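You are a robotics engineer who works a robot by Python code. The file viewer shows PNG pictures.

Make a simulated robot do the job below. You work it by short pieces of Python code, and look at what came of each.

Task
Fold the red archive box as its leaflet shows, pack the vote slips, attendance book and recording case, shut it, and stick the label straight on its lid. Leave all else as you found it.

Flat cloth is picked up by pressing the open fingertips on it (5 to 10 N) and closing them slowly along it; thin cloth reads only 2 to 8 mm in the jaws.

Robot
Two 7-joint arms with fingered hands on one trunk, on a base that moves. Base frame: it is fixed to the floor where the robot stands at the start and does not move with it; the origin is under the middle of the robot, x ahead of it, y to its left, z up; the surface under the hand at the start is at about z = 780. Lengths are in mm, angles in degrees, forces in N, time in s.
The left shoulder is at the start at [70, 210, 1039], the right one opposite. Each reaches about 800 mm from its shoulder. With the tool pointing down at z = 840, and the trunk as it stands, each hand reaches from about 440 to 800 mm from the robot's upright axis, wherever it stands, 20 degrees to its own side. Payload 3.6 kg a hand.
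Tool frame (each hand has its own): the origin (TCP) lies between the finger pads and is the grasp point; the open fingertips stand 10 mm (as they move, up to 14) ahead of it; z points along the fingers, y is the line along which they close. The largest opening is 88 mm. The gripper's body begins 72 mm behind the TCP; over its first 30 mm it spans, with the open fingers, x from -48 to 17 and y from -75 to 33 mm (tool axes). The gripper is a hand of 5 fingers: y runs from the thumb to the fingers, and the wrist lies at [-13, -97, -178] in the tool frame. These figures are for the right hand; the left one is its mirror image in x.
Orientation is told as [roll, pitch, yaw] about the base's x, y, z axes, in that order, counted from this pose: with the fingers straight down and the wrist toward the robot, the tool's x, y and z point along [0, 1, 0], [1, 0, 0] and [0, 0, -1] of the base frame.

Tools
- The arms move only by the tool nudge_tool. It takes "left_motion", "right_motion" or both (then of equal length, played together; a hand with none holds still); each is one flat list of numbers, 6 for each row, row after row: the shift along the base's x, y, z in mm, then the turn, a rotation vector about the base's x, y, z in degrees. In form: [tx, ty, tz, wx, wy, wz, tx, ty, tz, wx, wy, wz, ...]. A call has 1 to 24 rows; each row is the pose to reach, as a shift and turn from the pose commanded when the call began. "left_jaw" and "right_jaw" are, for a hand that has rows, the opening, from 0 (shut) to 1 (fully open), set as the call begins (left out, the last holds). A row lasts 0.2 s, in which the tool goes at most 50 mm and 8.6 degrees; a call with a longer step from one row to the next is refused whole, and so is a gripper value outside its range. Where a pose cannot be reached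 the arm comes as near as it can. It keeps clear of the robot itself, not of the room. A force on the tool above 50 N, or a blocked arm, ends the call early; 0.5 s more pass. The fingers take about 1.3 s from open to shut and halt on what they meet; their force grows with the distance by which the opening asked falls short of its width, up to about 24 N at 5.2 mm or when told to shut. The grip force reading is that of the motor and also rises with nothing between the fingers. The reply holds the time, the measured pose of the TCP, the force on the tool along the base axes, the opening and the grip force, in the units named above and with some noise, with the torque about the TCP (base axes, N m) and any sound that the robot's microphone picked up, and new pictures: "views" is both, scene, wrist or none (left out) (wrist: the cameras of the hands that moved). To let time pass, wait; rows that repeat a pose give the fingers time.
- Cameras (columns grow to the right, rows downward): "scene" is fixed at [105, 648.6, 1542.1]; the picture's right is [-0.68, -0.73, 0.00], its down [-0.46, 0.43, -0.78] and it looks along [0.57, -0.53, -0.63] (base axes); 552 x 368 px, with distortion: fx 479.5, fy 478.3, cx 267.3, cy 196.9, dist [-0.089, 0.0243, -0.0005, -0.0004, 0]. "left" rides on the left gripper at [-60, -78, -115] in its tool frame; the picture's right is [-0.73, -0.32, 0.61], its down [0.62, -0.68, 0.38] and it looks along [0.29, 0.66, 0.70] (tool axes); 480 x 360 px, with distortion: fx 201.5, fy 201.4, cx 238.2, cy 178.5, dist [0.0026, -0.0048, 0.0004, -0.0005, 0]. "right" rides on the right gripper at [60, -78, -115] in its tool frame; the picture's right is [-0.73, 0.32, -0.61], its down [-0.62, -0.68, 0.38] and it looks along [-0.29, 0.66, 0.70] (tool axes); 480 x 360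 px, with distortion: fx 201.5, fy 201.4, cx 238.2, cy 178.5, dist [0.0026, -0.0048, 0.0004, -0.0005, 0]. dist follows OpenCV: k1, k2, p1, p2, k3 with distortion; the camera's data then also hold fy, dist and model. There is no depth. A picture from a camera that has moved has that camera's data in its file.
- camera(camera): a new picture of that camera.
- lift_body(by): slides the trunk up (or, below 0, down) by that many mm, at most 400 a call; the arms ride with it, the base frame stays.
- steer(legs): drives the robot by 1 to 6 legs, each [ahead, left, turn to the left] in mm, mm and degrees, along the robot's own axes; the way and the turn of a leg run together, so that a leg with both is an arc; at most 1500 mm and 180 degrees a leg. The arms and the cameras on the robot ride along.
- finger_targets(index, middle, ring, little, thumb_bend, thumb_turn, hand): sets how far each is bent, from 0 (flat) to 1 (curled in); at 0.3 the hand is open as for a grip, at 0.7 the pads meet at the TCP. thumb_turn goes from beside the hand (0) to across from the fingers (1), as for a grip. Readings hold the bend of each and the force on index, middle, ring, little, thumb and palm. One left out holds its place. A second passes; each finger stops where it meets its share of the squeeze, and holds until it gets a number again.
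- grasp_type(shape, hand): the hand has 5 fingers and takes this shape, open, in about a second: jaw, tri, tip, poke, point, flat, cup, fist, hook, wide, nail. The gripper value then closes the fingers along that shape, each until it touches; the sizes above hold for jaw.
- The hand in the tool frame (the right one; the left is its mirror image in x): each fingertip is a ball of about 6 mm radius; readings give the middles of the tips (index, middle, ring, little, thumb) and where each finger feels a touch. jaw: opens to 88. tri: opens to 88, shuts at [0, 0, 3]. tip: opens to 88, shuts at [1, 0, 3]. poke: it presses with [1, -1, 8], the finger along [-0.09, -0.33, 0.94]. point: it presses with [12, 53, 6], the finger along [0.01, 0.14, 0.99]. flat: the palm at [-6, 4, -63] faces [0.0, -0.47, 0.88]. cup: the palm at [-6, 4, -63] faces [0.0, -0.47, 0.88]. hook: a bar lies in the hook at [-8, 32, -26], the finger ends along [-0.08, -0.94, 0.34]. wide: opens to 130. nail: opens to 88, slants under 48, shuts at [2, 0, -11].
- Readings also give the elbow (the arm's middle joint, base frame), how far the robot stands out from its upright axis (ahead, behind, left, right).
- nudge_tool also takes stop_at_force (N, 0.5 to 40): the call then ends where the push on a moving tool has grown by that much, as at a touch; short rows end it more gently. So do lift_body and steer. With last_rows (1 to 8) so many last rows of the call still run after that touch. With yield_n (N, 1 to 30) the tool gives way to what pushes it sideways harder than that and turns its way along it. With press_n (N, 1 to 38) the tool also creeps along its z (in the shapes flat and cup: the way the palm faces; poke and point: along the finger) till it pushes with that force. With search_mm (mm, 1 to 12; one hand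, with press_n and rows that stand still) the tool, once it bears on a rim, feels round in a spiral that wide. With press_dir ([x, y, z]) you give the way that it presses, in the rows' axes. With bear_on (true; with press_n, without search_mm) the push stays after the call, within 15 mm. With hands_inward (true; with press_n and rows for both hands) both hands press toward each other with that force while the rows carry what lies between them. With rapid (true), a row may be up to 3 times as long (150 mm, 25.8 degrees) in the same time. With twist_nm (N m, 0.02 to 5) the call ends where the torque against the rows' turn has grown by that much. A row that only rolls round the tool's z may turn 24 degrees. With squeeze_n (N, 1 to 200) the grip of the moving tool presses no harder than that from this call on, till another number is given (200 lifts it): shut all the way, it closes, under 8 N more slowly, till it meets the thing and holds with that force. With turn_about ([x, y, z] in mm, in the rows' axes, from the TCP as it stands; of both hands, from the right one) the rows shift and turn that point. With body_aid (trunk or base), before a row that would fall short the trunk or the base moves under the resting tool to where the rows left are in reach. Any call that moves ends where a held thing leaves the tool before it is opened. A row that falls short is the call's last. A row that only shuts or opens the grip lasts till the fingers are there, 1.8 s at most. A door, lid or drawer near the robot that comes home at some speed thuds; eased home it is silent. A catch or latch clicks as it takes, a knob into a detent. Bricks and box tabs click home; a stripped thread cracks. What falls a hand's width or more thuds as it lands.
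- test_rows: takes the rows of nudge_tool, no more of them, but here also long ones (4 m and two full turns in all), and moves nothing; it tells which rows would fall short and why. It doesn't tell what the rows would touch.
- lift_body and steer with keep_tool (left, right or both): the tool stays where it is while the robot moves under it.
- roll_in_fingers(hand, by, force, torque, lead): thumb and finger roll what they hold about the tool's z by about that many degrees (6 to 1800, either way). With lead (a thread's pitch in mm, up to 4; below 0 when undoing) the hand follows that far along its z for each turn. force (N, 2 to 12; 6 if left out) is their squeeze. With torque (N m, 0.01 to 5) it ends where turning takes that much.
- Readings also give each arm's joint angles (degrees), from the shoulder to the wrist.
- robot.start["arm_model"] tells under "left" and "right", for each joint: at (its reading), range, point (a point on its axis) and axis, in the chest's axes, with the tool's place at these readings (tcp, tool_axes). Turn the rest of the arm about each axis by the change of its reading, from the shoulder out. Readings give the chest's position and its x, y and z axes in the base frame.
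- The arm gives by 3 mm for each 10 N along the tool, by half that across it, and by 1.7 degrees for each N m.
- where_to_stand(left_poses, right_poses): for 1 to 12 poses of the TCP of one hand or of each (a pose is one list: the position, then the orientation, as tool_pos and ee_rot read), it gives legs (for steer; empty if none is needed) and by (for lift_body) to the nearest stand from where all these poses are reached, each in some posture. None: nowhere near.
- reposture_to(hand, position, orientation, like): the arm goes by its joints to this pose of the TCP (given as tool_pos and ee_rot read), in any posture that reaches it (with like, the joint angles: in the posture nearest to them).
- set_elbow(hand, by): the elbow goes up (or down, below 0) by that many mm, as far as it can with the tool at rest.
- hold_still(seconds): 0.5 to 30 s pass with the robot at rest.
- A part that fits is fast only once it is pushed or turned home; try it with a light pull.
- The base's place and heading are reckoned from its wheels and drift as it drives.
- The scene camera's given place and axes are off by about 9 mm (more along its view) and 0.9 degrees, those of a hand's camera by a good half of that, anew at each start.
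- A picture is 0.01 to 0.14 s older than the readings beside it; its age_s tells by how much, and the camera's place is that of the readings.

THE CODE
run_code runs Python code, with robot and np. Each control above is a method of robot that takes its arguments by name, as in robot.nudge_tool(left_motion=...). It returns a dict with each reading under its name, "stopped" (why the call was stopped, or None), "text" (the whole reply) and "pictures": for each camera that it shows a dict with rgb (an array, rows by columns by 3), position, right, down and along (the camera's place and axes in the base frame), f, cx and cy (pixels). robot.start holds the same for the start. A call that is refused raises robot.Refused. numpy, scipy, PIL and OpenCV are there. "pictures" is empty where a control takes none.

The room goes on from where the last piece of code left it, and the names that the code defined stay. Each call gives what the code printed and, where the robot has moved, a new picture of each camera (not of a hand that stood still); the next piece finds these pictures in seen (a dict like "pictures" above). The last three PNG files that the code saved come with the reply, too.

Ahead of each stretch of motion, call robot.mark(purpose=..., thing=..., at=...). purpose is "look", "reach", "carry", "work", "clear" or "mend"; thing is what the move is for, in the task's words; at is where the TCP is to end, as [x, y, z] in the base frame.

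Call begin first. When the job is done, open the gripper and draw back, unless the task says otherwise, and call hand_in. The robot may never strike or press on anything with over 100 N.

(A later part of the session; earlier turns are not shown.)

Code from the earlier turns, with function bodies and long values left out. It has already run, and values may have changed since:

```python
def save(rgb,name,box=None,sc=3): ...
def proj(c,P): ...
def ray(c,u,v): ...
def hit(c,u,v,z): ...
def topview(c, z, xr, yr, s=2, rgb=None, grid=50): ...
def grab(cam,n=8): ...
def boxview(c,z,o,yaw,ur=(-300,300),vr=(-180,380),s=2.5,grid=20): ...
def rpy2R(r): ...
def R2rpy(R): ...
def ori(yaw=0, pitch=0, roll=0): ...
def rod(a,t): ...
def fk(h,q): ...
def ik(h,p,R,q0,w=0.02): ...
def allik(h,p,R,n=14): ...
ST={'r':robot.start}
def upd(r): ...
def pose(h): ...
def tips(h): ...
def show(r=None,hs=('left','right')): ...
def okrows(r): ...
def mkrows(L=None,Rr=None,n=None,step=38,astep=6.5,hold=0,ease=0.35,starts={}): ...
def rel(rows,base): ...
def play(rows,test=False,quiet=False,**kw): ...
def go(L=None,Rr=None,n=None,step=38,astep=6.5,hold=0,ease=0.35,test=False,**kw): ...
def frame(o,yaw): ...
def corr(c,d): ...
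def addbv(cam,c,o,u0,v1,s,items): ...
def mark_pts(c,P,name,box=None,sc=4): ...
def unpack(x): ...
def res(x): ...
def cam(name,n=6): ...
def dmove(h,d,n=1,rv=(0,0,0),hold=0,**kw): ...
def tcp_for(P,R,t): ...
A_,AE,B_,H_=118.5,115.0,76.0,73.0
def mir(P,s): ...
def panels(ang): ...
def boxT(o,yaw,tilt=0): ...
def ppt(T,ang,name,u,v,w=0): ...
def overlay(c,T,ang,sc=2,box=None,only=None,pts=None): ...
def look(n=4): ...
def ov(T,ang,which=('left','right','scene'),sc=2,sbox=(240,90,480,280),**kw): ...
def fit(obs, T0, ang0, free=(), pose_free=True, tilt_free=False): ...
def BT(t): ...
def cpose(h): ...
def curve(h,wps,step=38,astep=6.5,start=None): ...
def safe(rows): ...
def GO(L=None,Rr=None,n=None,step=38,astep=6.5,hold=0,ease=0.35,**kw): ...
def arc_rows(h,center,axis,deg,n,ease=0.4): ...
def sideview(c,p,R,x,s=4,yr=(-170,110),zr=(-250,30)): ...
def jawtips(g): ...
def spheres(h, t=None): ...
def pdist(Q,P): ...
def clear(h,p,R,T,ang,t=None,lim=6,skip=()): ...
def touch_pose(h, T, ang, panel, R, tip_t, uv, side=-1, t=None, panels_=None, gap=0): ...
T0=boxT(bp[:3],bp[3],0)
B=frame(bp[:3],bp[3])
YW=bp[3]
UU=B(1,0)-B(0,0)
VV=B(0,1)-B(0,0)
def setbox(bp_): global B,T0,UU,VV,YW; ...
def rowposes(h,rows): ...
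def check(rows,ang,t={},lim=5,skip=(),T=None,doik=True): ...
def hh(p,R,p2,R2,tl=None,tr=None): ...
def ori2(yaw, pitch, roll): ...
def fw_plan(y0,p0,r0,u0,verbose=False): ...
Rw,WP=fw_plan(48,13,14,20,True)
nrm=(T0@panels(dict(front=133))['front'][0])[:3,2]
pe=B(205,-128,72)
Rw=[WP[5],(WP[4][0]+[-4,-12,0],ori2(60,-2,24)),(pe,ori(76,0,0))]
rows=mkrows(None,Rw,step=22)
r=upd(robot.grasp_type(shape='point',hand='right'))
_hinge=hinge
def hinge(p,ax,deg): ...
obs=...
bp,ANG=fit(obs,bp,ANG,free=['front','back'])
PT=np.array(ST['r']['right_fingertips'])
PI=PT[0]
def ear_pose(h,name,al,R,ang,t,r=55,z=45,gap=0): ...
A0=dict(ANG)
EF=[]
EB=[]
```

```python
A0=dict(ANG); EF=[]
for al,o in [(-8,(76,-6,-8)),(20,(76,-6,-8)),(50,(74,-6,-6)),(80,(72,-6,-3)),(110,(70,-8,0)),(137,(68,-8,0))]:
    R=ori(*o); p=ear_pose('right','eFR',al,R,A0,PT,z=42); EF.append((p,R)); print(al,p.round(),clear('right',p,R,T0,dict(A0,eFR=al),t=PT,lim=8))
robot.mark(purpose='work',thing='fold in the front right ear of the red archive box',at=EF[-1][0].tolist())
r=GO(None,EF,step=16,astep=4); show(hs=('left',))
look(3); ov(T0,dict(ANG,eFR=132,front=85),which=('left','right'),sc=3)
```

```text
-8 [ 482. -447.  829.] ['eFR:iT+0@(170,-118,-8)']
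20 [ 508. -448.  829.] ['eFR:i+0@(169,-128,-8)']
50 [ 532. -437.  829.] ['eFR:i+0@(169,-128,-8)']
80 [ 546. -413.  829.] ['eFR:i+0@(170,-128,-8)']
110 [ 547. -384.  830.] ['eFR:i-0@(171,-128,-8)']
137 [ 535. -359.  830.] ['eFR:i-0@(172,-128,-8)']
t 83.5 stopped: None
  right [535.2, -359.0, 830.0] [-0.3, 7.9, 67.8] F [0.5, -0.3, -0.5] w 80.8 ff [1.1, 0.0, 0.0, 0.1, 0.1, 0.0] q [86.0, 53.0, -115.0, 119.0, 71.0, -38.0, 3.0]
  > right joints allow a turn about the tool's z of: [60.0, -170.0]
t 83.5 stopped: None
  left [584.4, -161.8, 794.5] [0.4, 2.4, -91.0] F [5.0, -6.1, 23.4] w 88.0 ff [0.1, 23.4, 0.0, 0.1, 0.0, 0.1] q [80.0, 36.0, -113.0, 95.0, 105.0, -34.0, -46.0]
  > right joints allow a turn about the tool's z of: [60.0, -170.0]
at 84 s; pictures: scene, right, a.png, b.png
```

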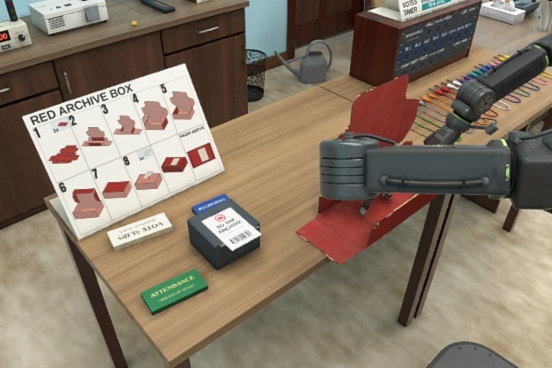

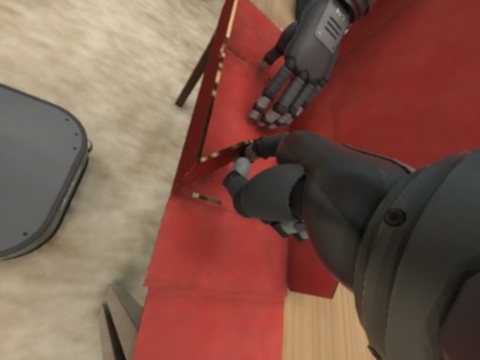

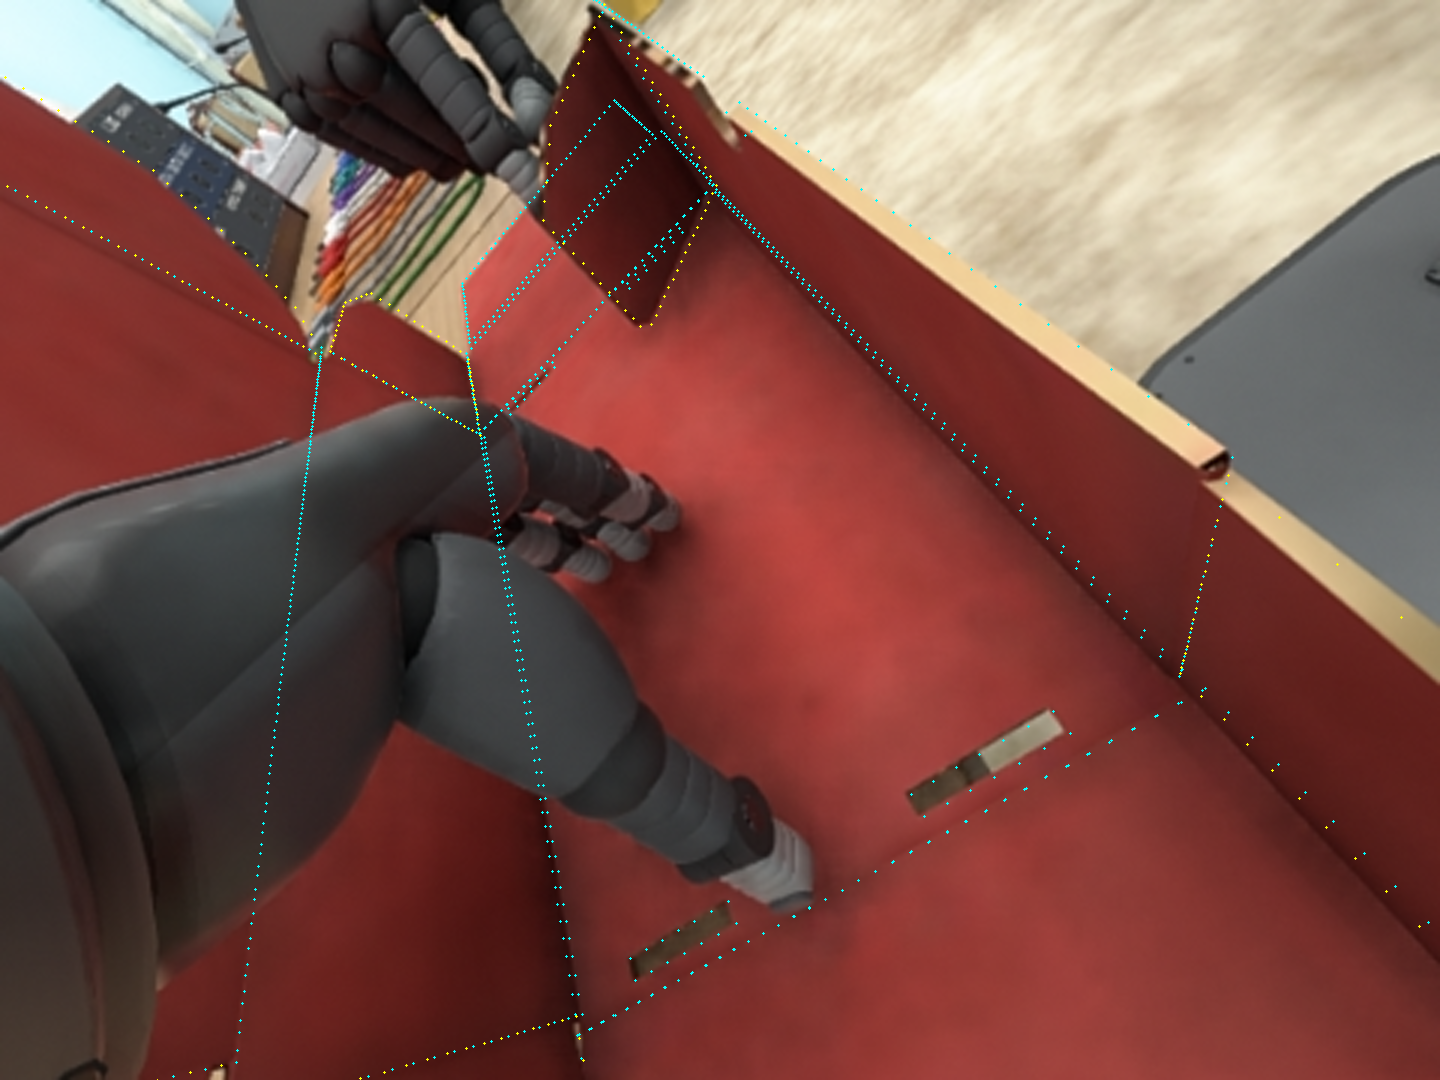

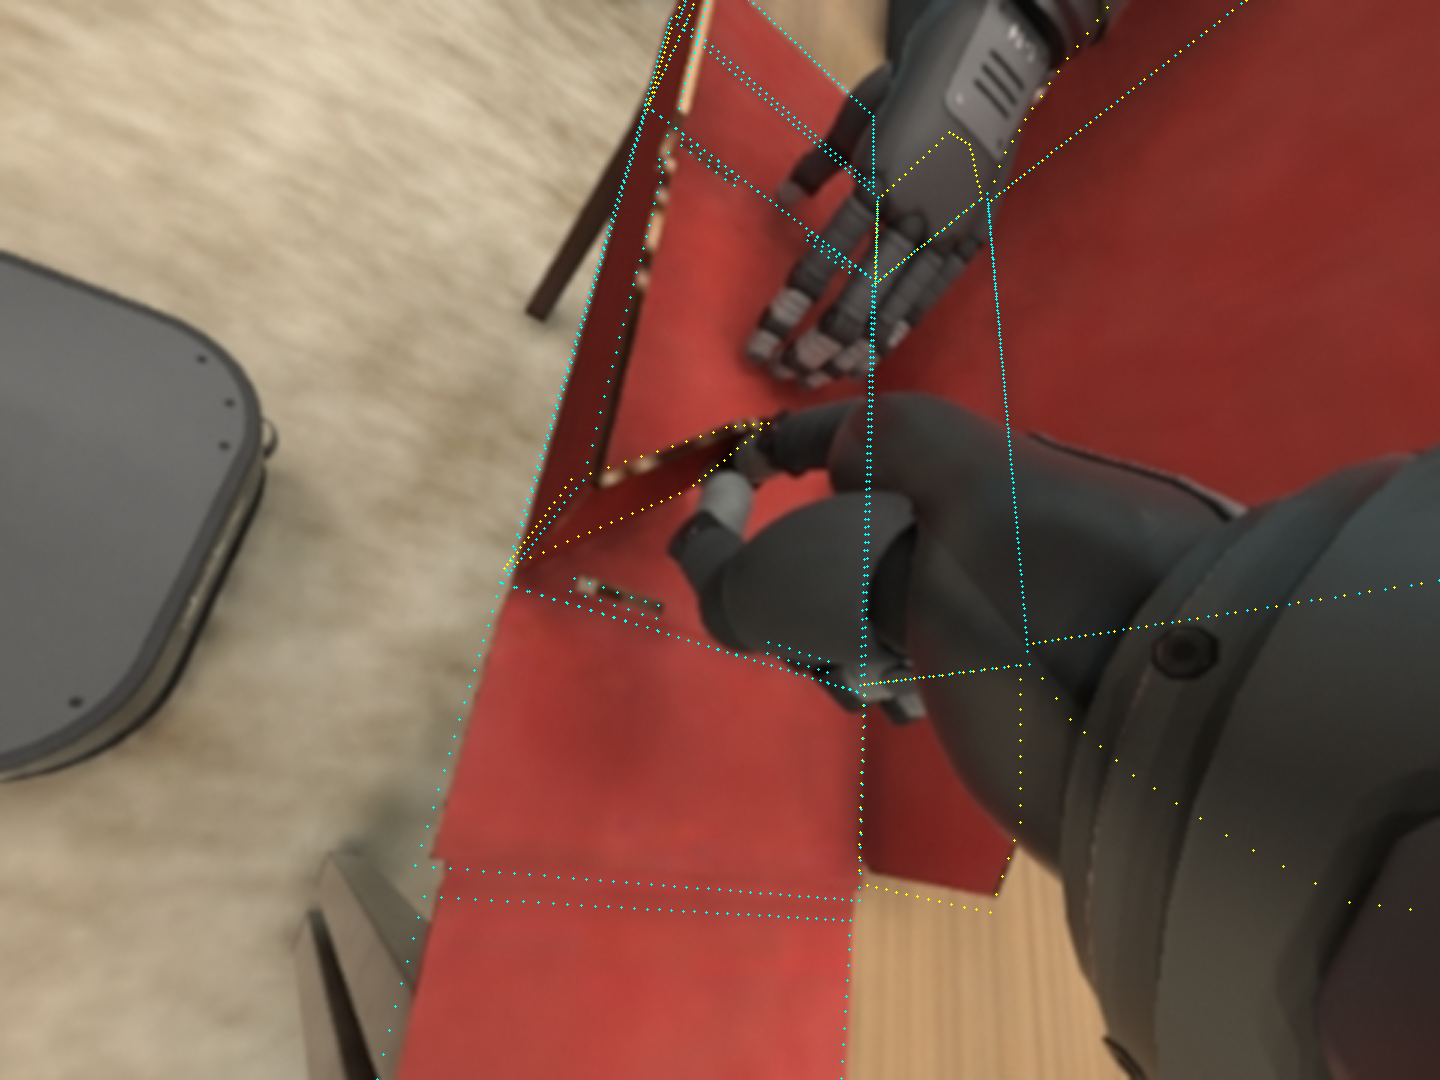

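```python
EB=[]
for al,o in [(-10,(76,0,0)),(20,(70,-2,0)),(50,(62,-5,0)),(80,(52,-8,0)),(110,(45,-10,0)),(137,(42,-10,0))]:
    R=ori(*o); p=ear_pose('right','eBR',al,R,A0,PT,z=42); EB.append((p,R))
Rm=ori(74,-4)
Rw=[EF[4],(EF[3][0]+UU*4,EF[3][1]),(tcp_for(B(190,25,44),Rm,PI),Rm),(tcp_for(B(206,76,44),EB[0][1],PI),EB[0][1]),EB[0]]
rows=mkrows(None,Rw,step=22); check(rows,dict(ANG,eFR=88),lim=5)
robot.mark(purpose='reach',thing='back right ear of the red archive box',at=EB[0][0].tolist())
r=play(safe(rows))
look(3); ov(T0,dict(ANG,eFR=88),which=('left','right'),sc=3)
```

```text
right 0 ['eFR:tT-6@(156,-143,-2)']
right 1 ['eFR:iT-3@(169,-117,3)']
11 rows; every row is in reach
right fingertips at the last pose, as now bent (base frame): [[666.0, -399.0, 821.0], [671.0, -460.0, 870.0], [683.0, -465.0, 875.0], [693.0, -468.0, 878.0], [656.0, -424.0, 844.0]]
t 86.3 stopped: None
  right [664.5, -453.2, 820.9] [0.0, 0.0, 76.0] F [-0.2, -0.1, -0.1] w 0.2 ff [0.1, 0.0, 0.0, 0.0, 0.0, 0.1] q [78.0, 51.0, -105.0, 78.0, 125.0, -45.0, -69.0]
  > right joints allow a turn about the tool's z of: [20.0, -50.0]
at 86 s; pictures: scene, right, a.png, b.png
```

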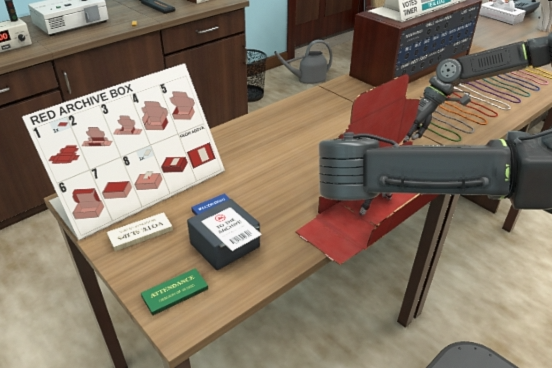

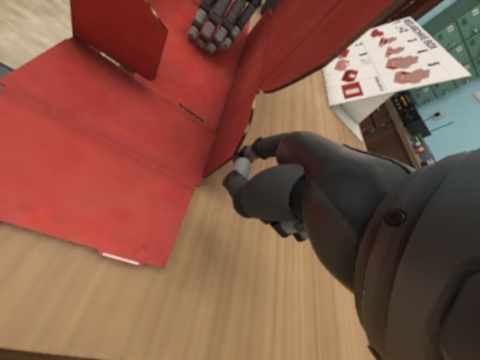

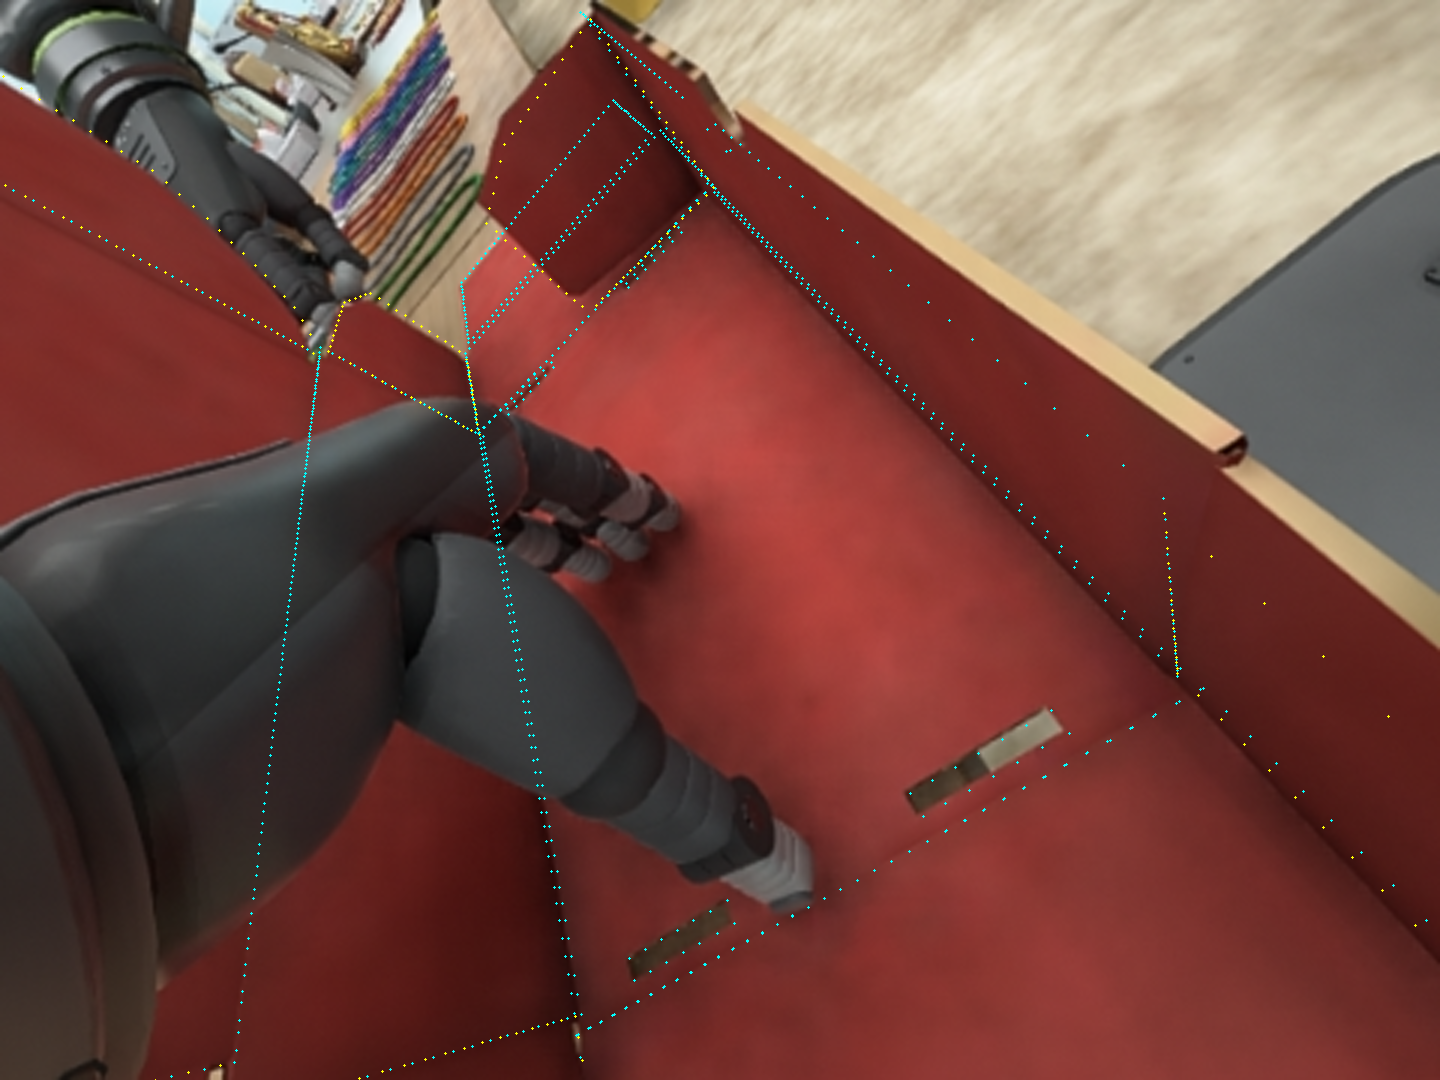

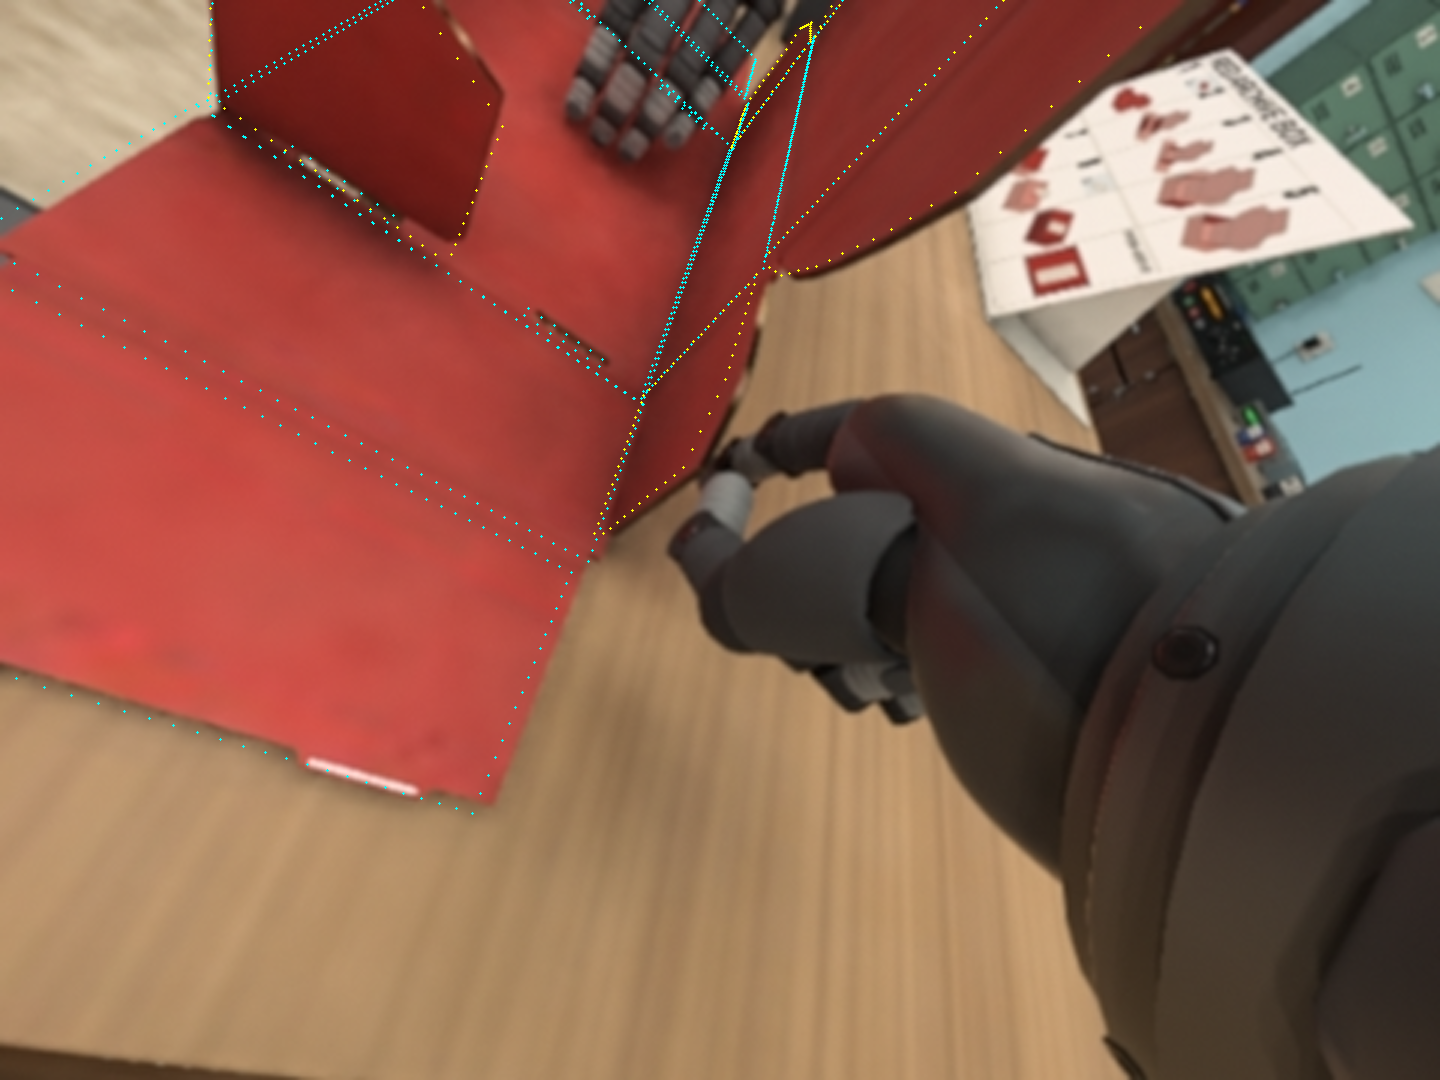

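```python
ANG.update(eFR=87,front=85)
EB[-1]=(EB[-1][0]+(-UU*0.7+VV*0.7)*1.5,EB[-1][1])
robot.mark(purpose='work',thing='fold in the back right ear of the red archive box',at=EB[-1][0].tolist())
r=GO(None,EB[1:],step=16,astep=4)
look(3); ov(T0,dict(ANG,eBR=132,back=86),which=('left','right'),sc=3)
```

```text
t 89.1 stopped: None
  right [576.5, -350.8, 829.4] [0.2, 10.2, 42.2] F [-0.2, 0.1, 0.9] w 80.8 ff [0.9, 0.0, 0.0, 0.0, 0.1, 0.0] q [88.0, 47.0, -117.0, 115.0, 58.0, -43.0, 40.0]
  > right joints allow a turn about the tool's z of: [130.0, -120.0]
at 89 s; pictures: scene, right, a.png, b.png
```

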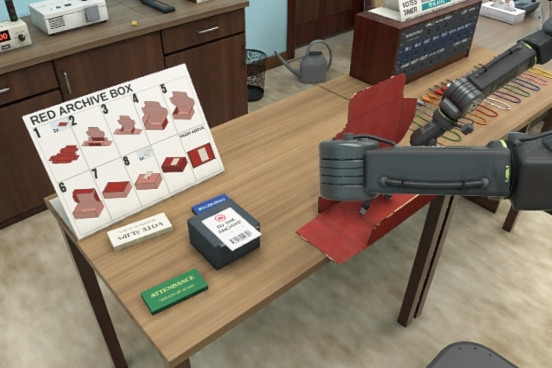

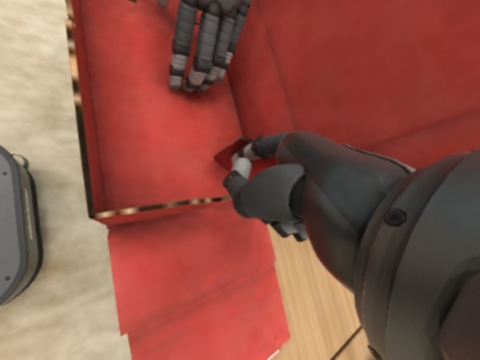

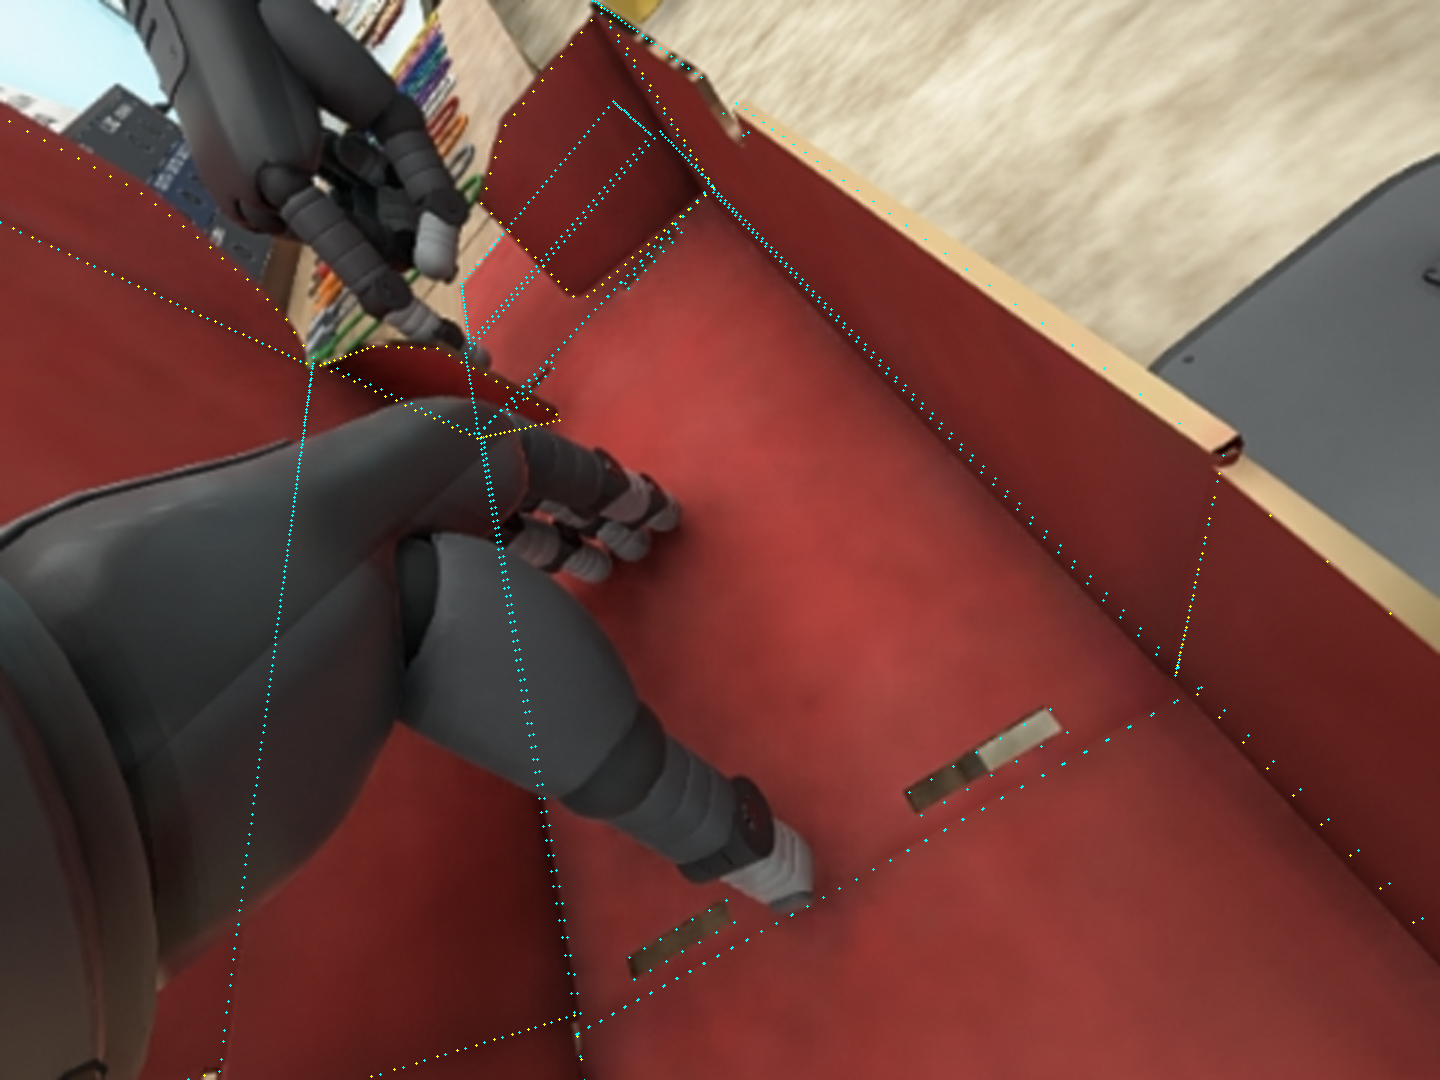

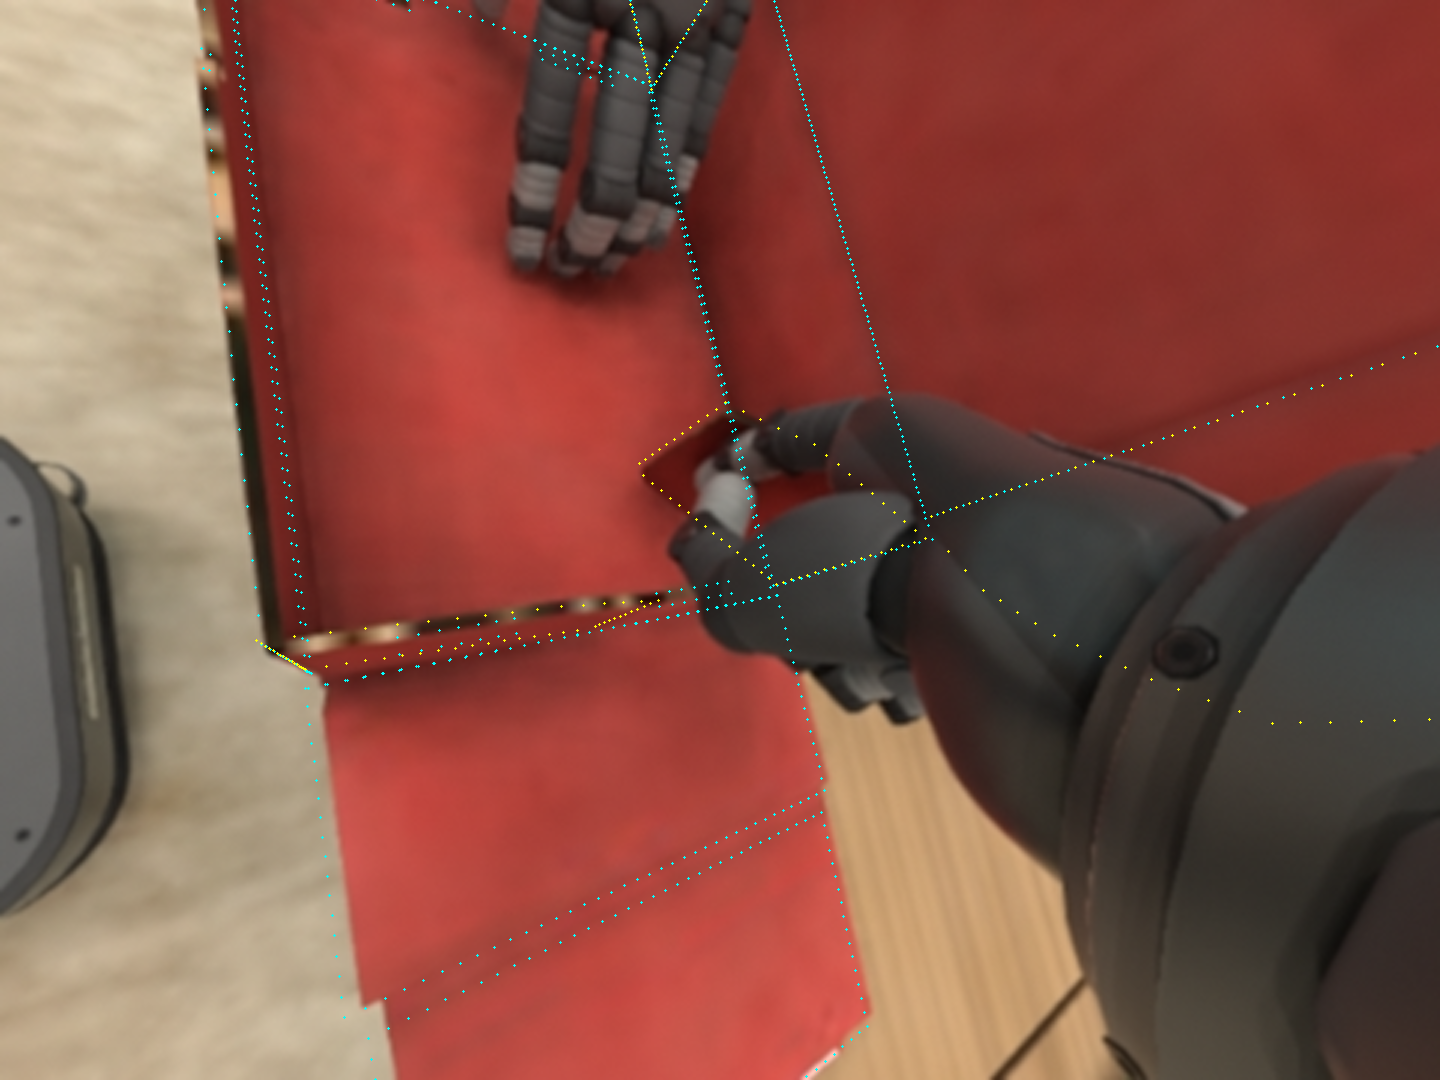

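```python
ANG.update(eBR=87,back=88)
def oL(y,p=0,r=0): return ori(2*YW-y,p,-r)   # mirror image of a right-hand turn
Rhr=ori(YW+86,-8); phr=tcp_for(B(15,10,6.3),Rhr,PI)
pl,Rl=pose('left'); pr,Rr0=pose('right')
Rw=[(EB[4][0]+[0,0,2],EB[4][1]),(EB[3][0]+UU*2+[0,0,12],ori(54,-8)),(tcp_for(B(115,12,88),ori(66,-8),PI),ori(66,-8)),(tcp_for(B(55,10,78),Rhr,PI),Rhr),(phr+UU*6+[0,0,35],Rhr),(phr+[0,0,3],Rhr)]
peL=B(-205,-125,68)
Lw=[(pl+[-2,2,40],Rl),(pl+[-10,30,88],Rl),(B(-170,-70,102),oL(80,-3)),(peL,oL(76,-3))]
rows=mkrows(Lw,Rw,step=30)
ex=(-UU*0.7+VV*0.7)*2.5
rows['right']=np.vstack([np.r_[ex,0,0,0],rows['right']]); rows['left']=np.vstack([np.zeros(6)]*4+[mkrows(Lw,None,n=len(rows['right'])-4)['left']])
print(len(rows['left']),len(rows['right']))
check(rows,ANG,lim=5)
```

```text
13 13
left 0 ['base:iT-7@(-15,-5,-1)', 'oL:tT-1@(-115,-2,4)', 'table:mT-6']
left 1 ['base:iT-7@(-15,-5,-1)', 'oL:tT-1@(-115,-2,4)', 'table:mT-6']
left 2 ['base:iT-7@(-15,-5,-1)', 'oL:tT-1@(-115,-2,4)', 'table:mT-6']
left 3 ['base:iT-7@(-15,-5,-1)', 'oL:tT-1@(-115,-2,4)', 'table:mT-6']
left 12 ['eFL:rT+4@(-161,-144,-12)']
right 0 ['eBR:m-3@(167,143,3)']
right 2 ['eBR:iT-5@(175,118,1)']
right 12 ['base:iT+2@(20,10,8)', 'table:iT+3']
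hand-hand min 78
13 rows; every row is in reach
left fingertips at the last pose, as now bent (base frame): [[465.0, -61.0, 841.0], [479.0, -58.0, 840.0], [493.0, -57.0, 843.0], [506.0, -54.0, 859.0], [454.0, 39.0, 852.0]]
right fingertips at the last pose, as now bent (base frame): [[591.0, -246.0, 792.0], [605.0, -298.0, 848.0], [617.0, -301.0, 853.0], [627.0, -302.0, 856.0], [585.0, -268.0, 819.0]]
at 89 s; pictures: scene
```

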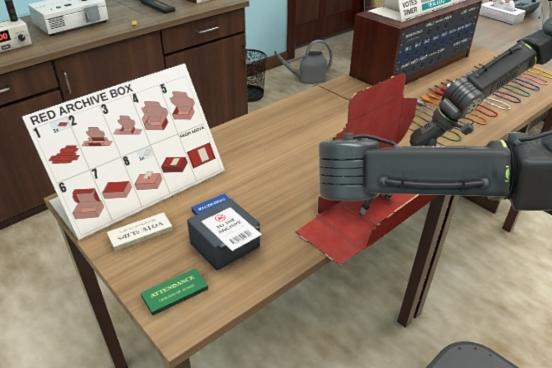

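```python
peL=B(-205,-134,68); Lw[-1]=(peL,oL(76,-3))
rows['left']=np.vstack([np.zeros(6)]*4+[mkrows(Lw,None,n=len(rows['right'])-4)['left']])
robot.mark(purpose='reach',thing='base panel, to hold it, and the left ears',at=phr.tolist())
r=play(safe(rows))
r=dmove('right',(0,0,-7),n=2,hold=2,press_n=18,press_dir=[0,0,-1],bear_on=True); print(tips('right').round(1),r['right_fingertips'][0])
r=upd(robot.finger_targets(hand='left',index=0.25,middle=0.96,ring=0.96,little=0.95,thumb_bend=0.9,thumb_turn=0.59)); print(r['left_fingertips'],r['left_bend'],r['left_finger forces'])
look(3); ov(T0,ANG,sbox=(220,40,480,290))
```

```text
t 92.3 stopped: None
  left [450.5, -9.0, 848.2] [-0.7, 5.3, -81.3] F [-0.6, 0.1, 5.6] w 88.0 ff [0.1, 0.0, 5.5, 0.0, 0.0, 0.0] q [89.0, 78.0, -120.0, 132.0, 88.0, -40.0, -35.0]
  right [598.0, -296.5, 801.7] [0.0, 7.8, 83.5] F [-0.4, -0.7, 3.4] w 0.0 ff [3.9, 0.0, 0.0, 0.0, 0.0, 0.1] q [85.0, 34.0, -118.0, 95.0, 100.0, -34.0, -32.0]
  > left joints allow a turn about the tool's z of: [200.0, -40.0]
  > right joints allow a turn about the tool's z of: [10.0, -90.0]
t 93.9 stopped: None
  right [597.1, -298.0, 793.7] [-0.1, 6.7, 83.4] F [-0.1, -2.8, 12.7] w 80.4 ff [12.5, 0.0, 0.0, 0.1, 0.0, 0.0] q [83.0, 34.0, -117.0, 94.0, 100.0, -33.0, -34.0]
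  > right joints allow a turn about the tool's z of: [0.0, -90.0]
[[ 592.2 -244.4  787.9]
 [ 605.4 -299.5  842.5]
 [ 617.8 -302.3  847.3]
 [ 627.9 -303.2  850.1]
 [ 585.2 -267.9  813.7]] [11.0, 53.0, -0.4]
[[-6.0, 53.7, -0.5], [7.7, -1.5, -11.1], [22.5, 40.3, 2.0], [30.3, -1.1, -12.1], [-25.4, 21.0, -17.8]] [0.26, 0.77, 0.38, 0.74, 1.0, 0.46] [0.0, 0.1, 0.1, 0.0, 0.0, 0.0]
at 95 s; pictures: scene, right, left, a.png, b.png, c.png
```

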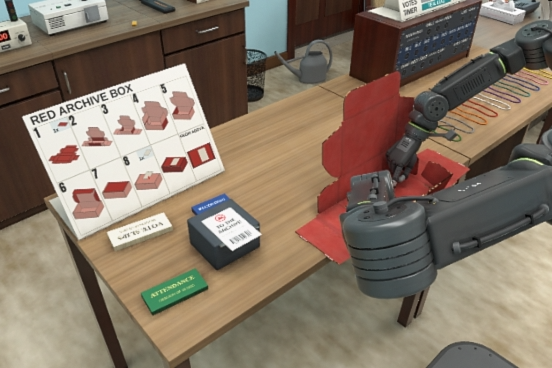

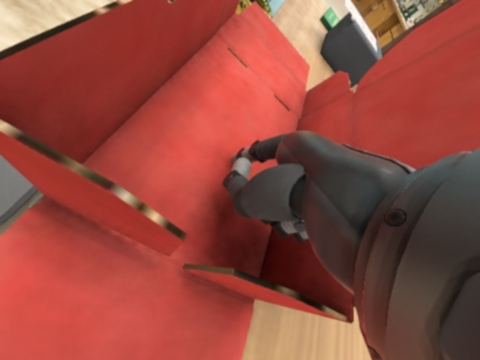

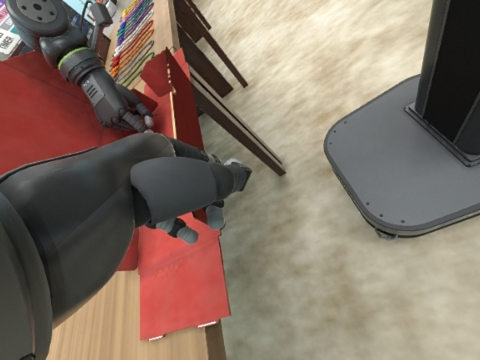

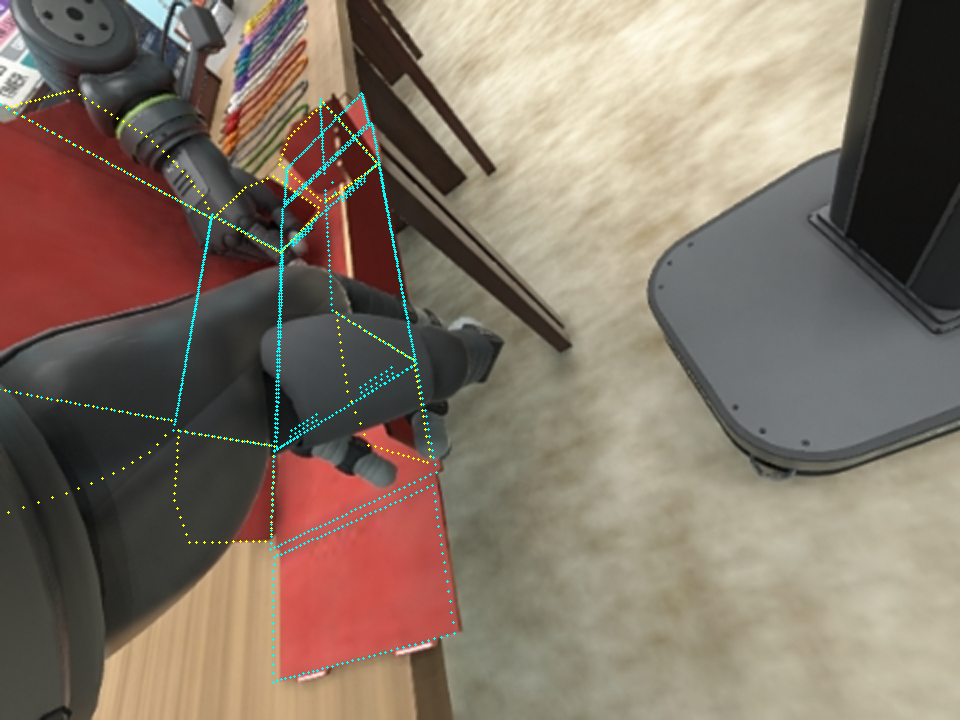

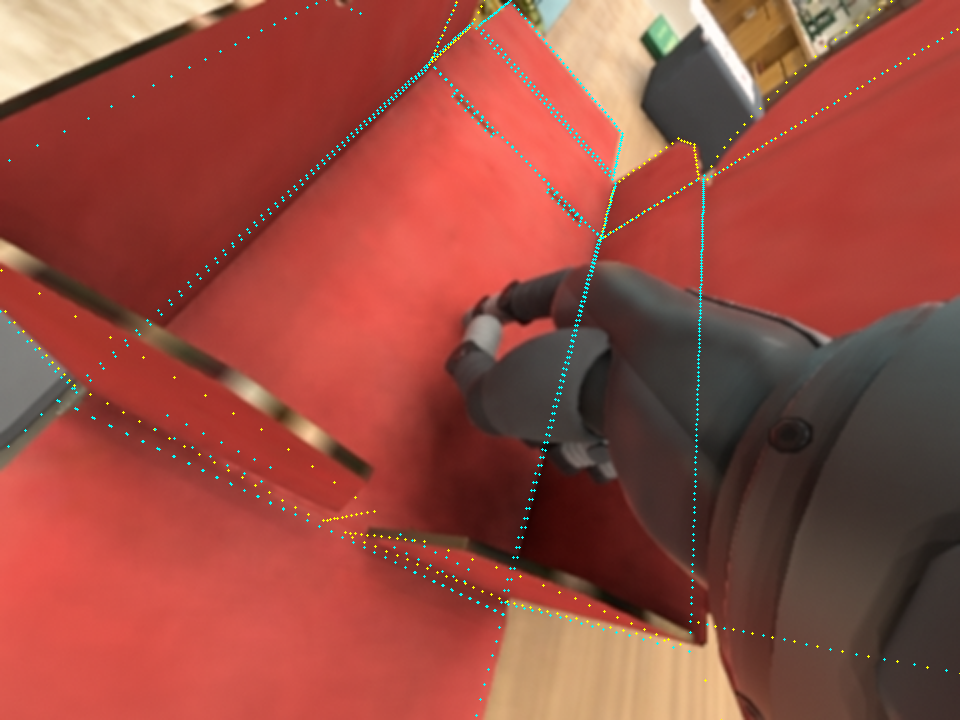

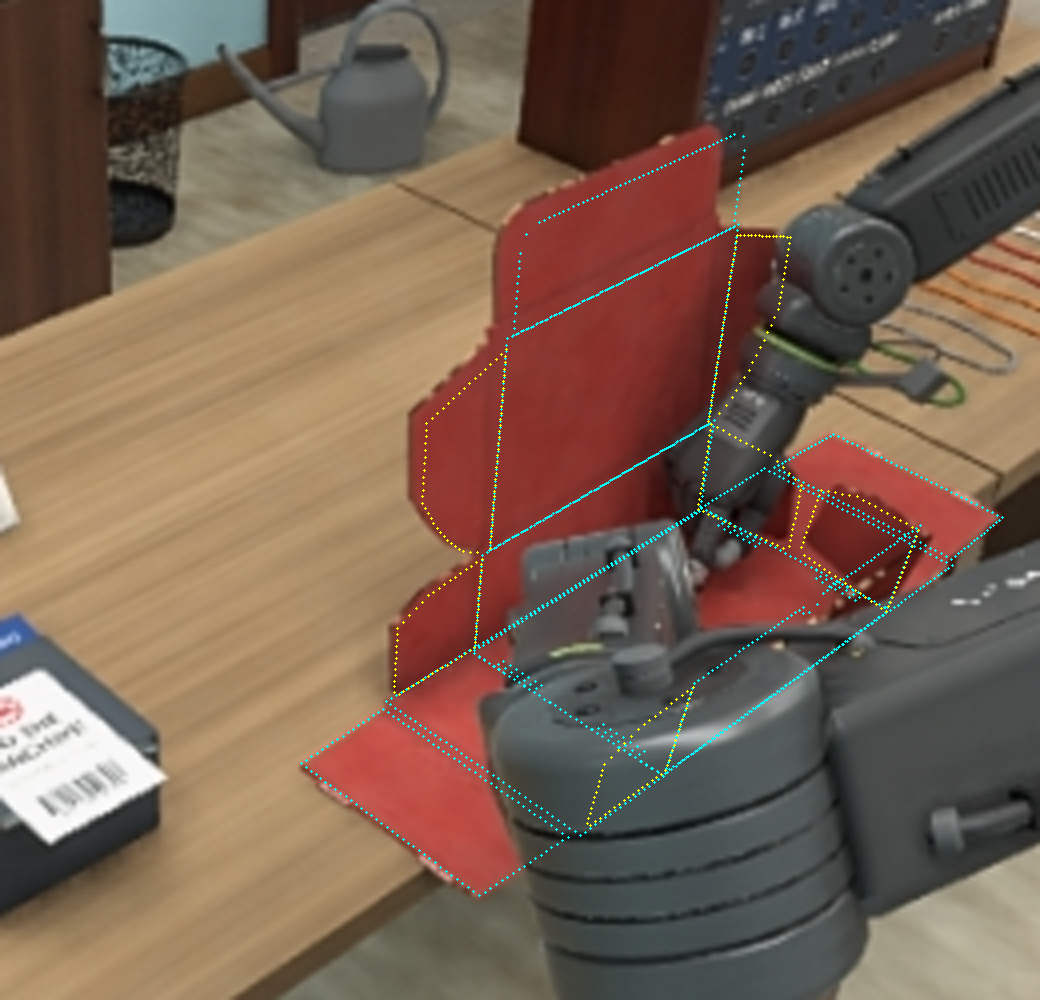

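```python
obs=[('scene','iL',-269.5,70,220+300/4,40+767/4),('scene','iL',-269.5,-70,220+478/4,40+897/4),('scene','iR',269.5,-70,220+1003/4,40+518/4),('scene','dL',-171.7,265,220+408/4,40+416/4),('scene','lid',-108.4,294,220+489/4,40+330/4),('right','base',-112.2,39.8,283,103),('right','base',-112.2,-39.8,238,57),('right','back',-115,149,353,90),('right','back',115,149,349,320),('right','eBR',187.3,130.5,185,265),('right','eBR',162,142,233,271),('right','eFR',187.3,-130.5,186,234),('left','front',115,-149,167,48),('left','iL',-269.5,70,140,340),('left','iL',-269.5,-70,230,315),('right','front',10,-149,112,4),('right','base',115,76,253,300)]
bp2,A2=fit(obs,bp,ANG,free=['front','back','lid','eFR','eBR'])
ov(BT(bp2),A2,which=('left','right'),sc=3,pts=tips('left'))
print(np.round((np.linalg.inv(T0)@np.c_[tips('left'),np.ones(5)].T).T[:,:3]))
```

```text
pose [ 5.816e+02 -2.251e+02  7.823e+02 -1.900e+00 -2.000e-01] {'front': 77.6, 'back': 97.9, 'lid': -21.1, 'eFR': 91.4, 'eBR': 86.9} res [  0.2  -1.    0.6  -0.9  -1.   -1.1   0.9   0.9  -1.4   0.8  -1.7   0.5
  -2.    0.6  -8.8  -9.9 -20.   -1.9   0.3  -0.4   9.9  12.7  -0.4  -0.2
  -3.8  -1.8  -3.1  -0.   -2.6  -0.4  47.6 -23.2  -0.1   2.4]
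[[-157. -134.   61.]
 [-212. -131.   76.]
 [-176. -109.   59.]
 [-216. -109.   77.]
 [-183. -159.   82.]]
at 95 s; pictures: a.png, b.png
```

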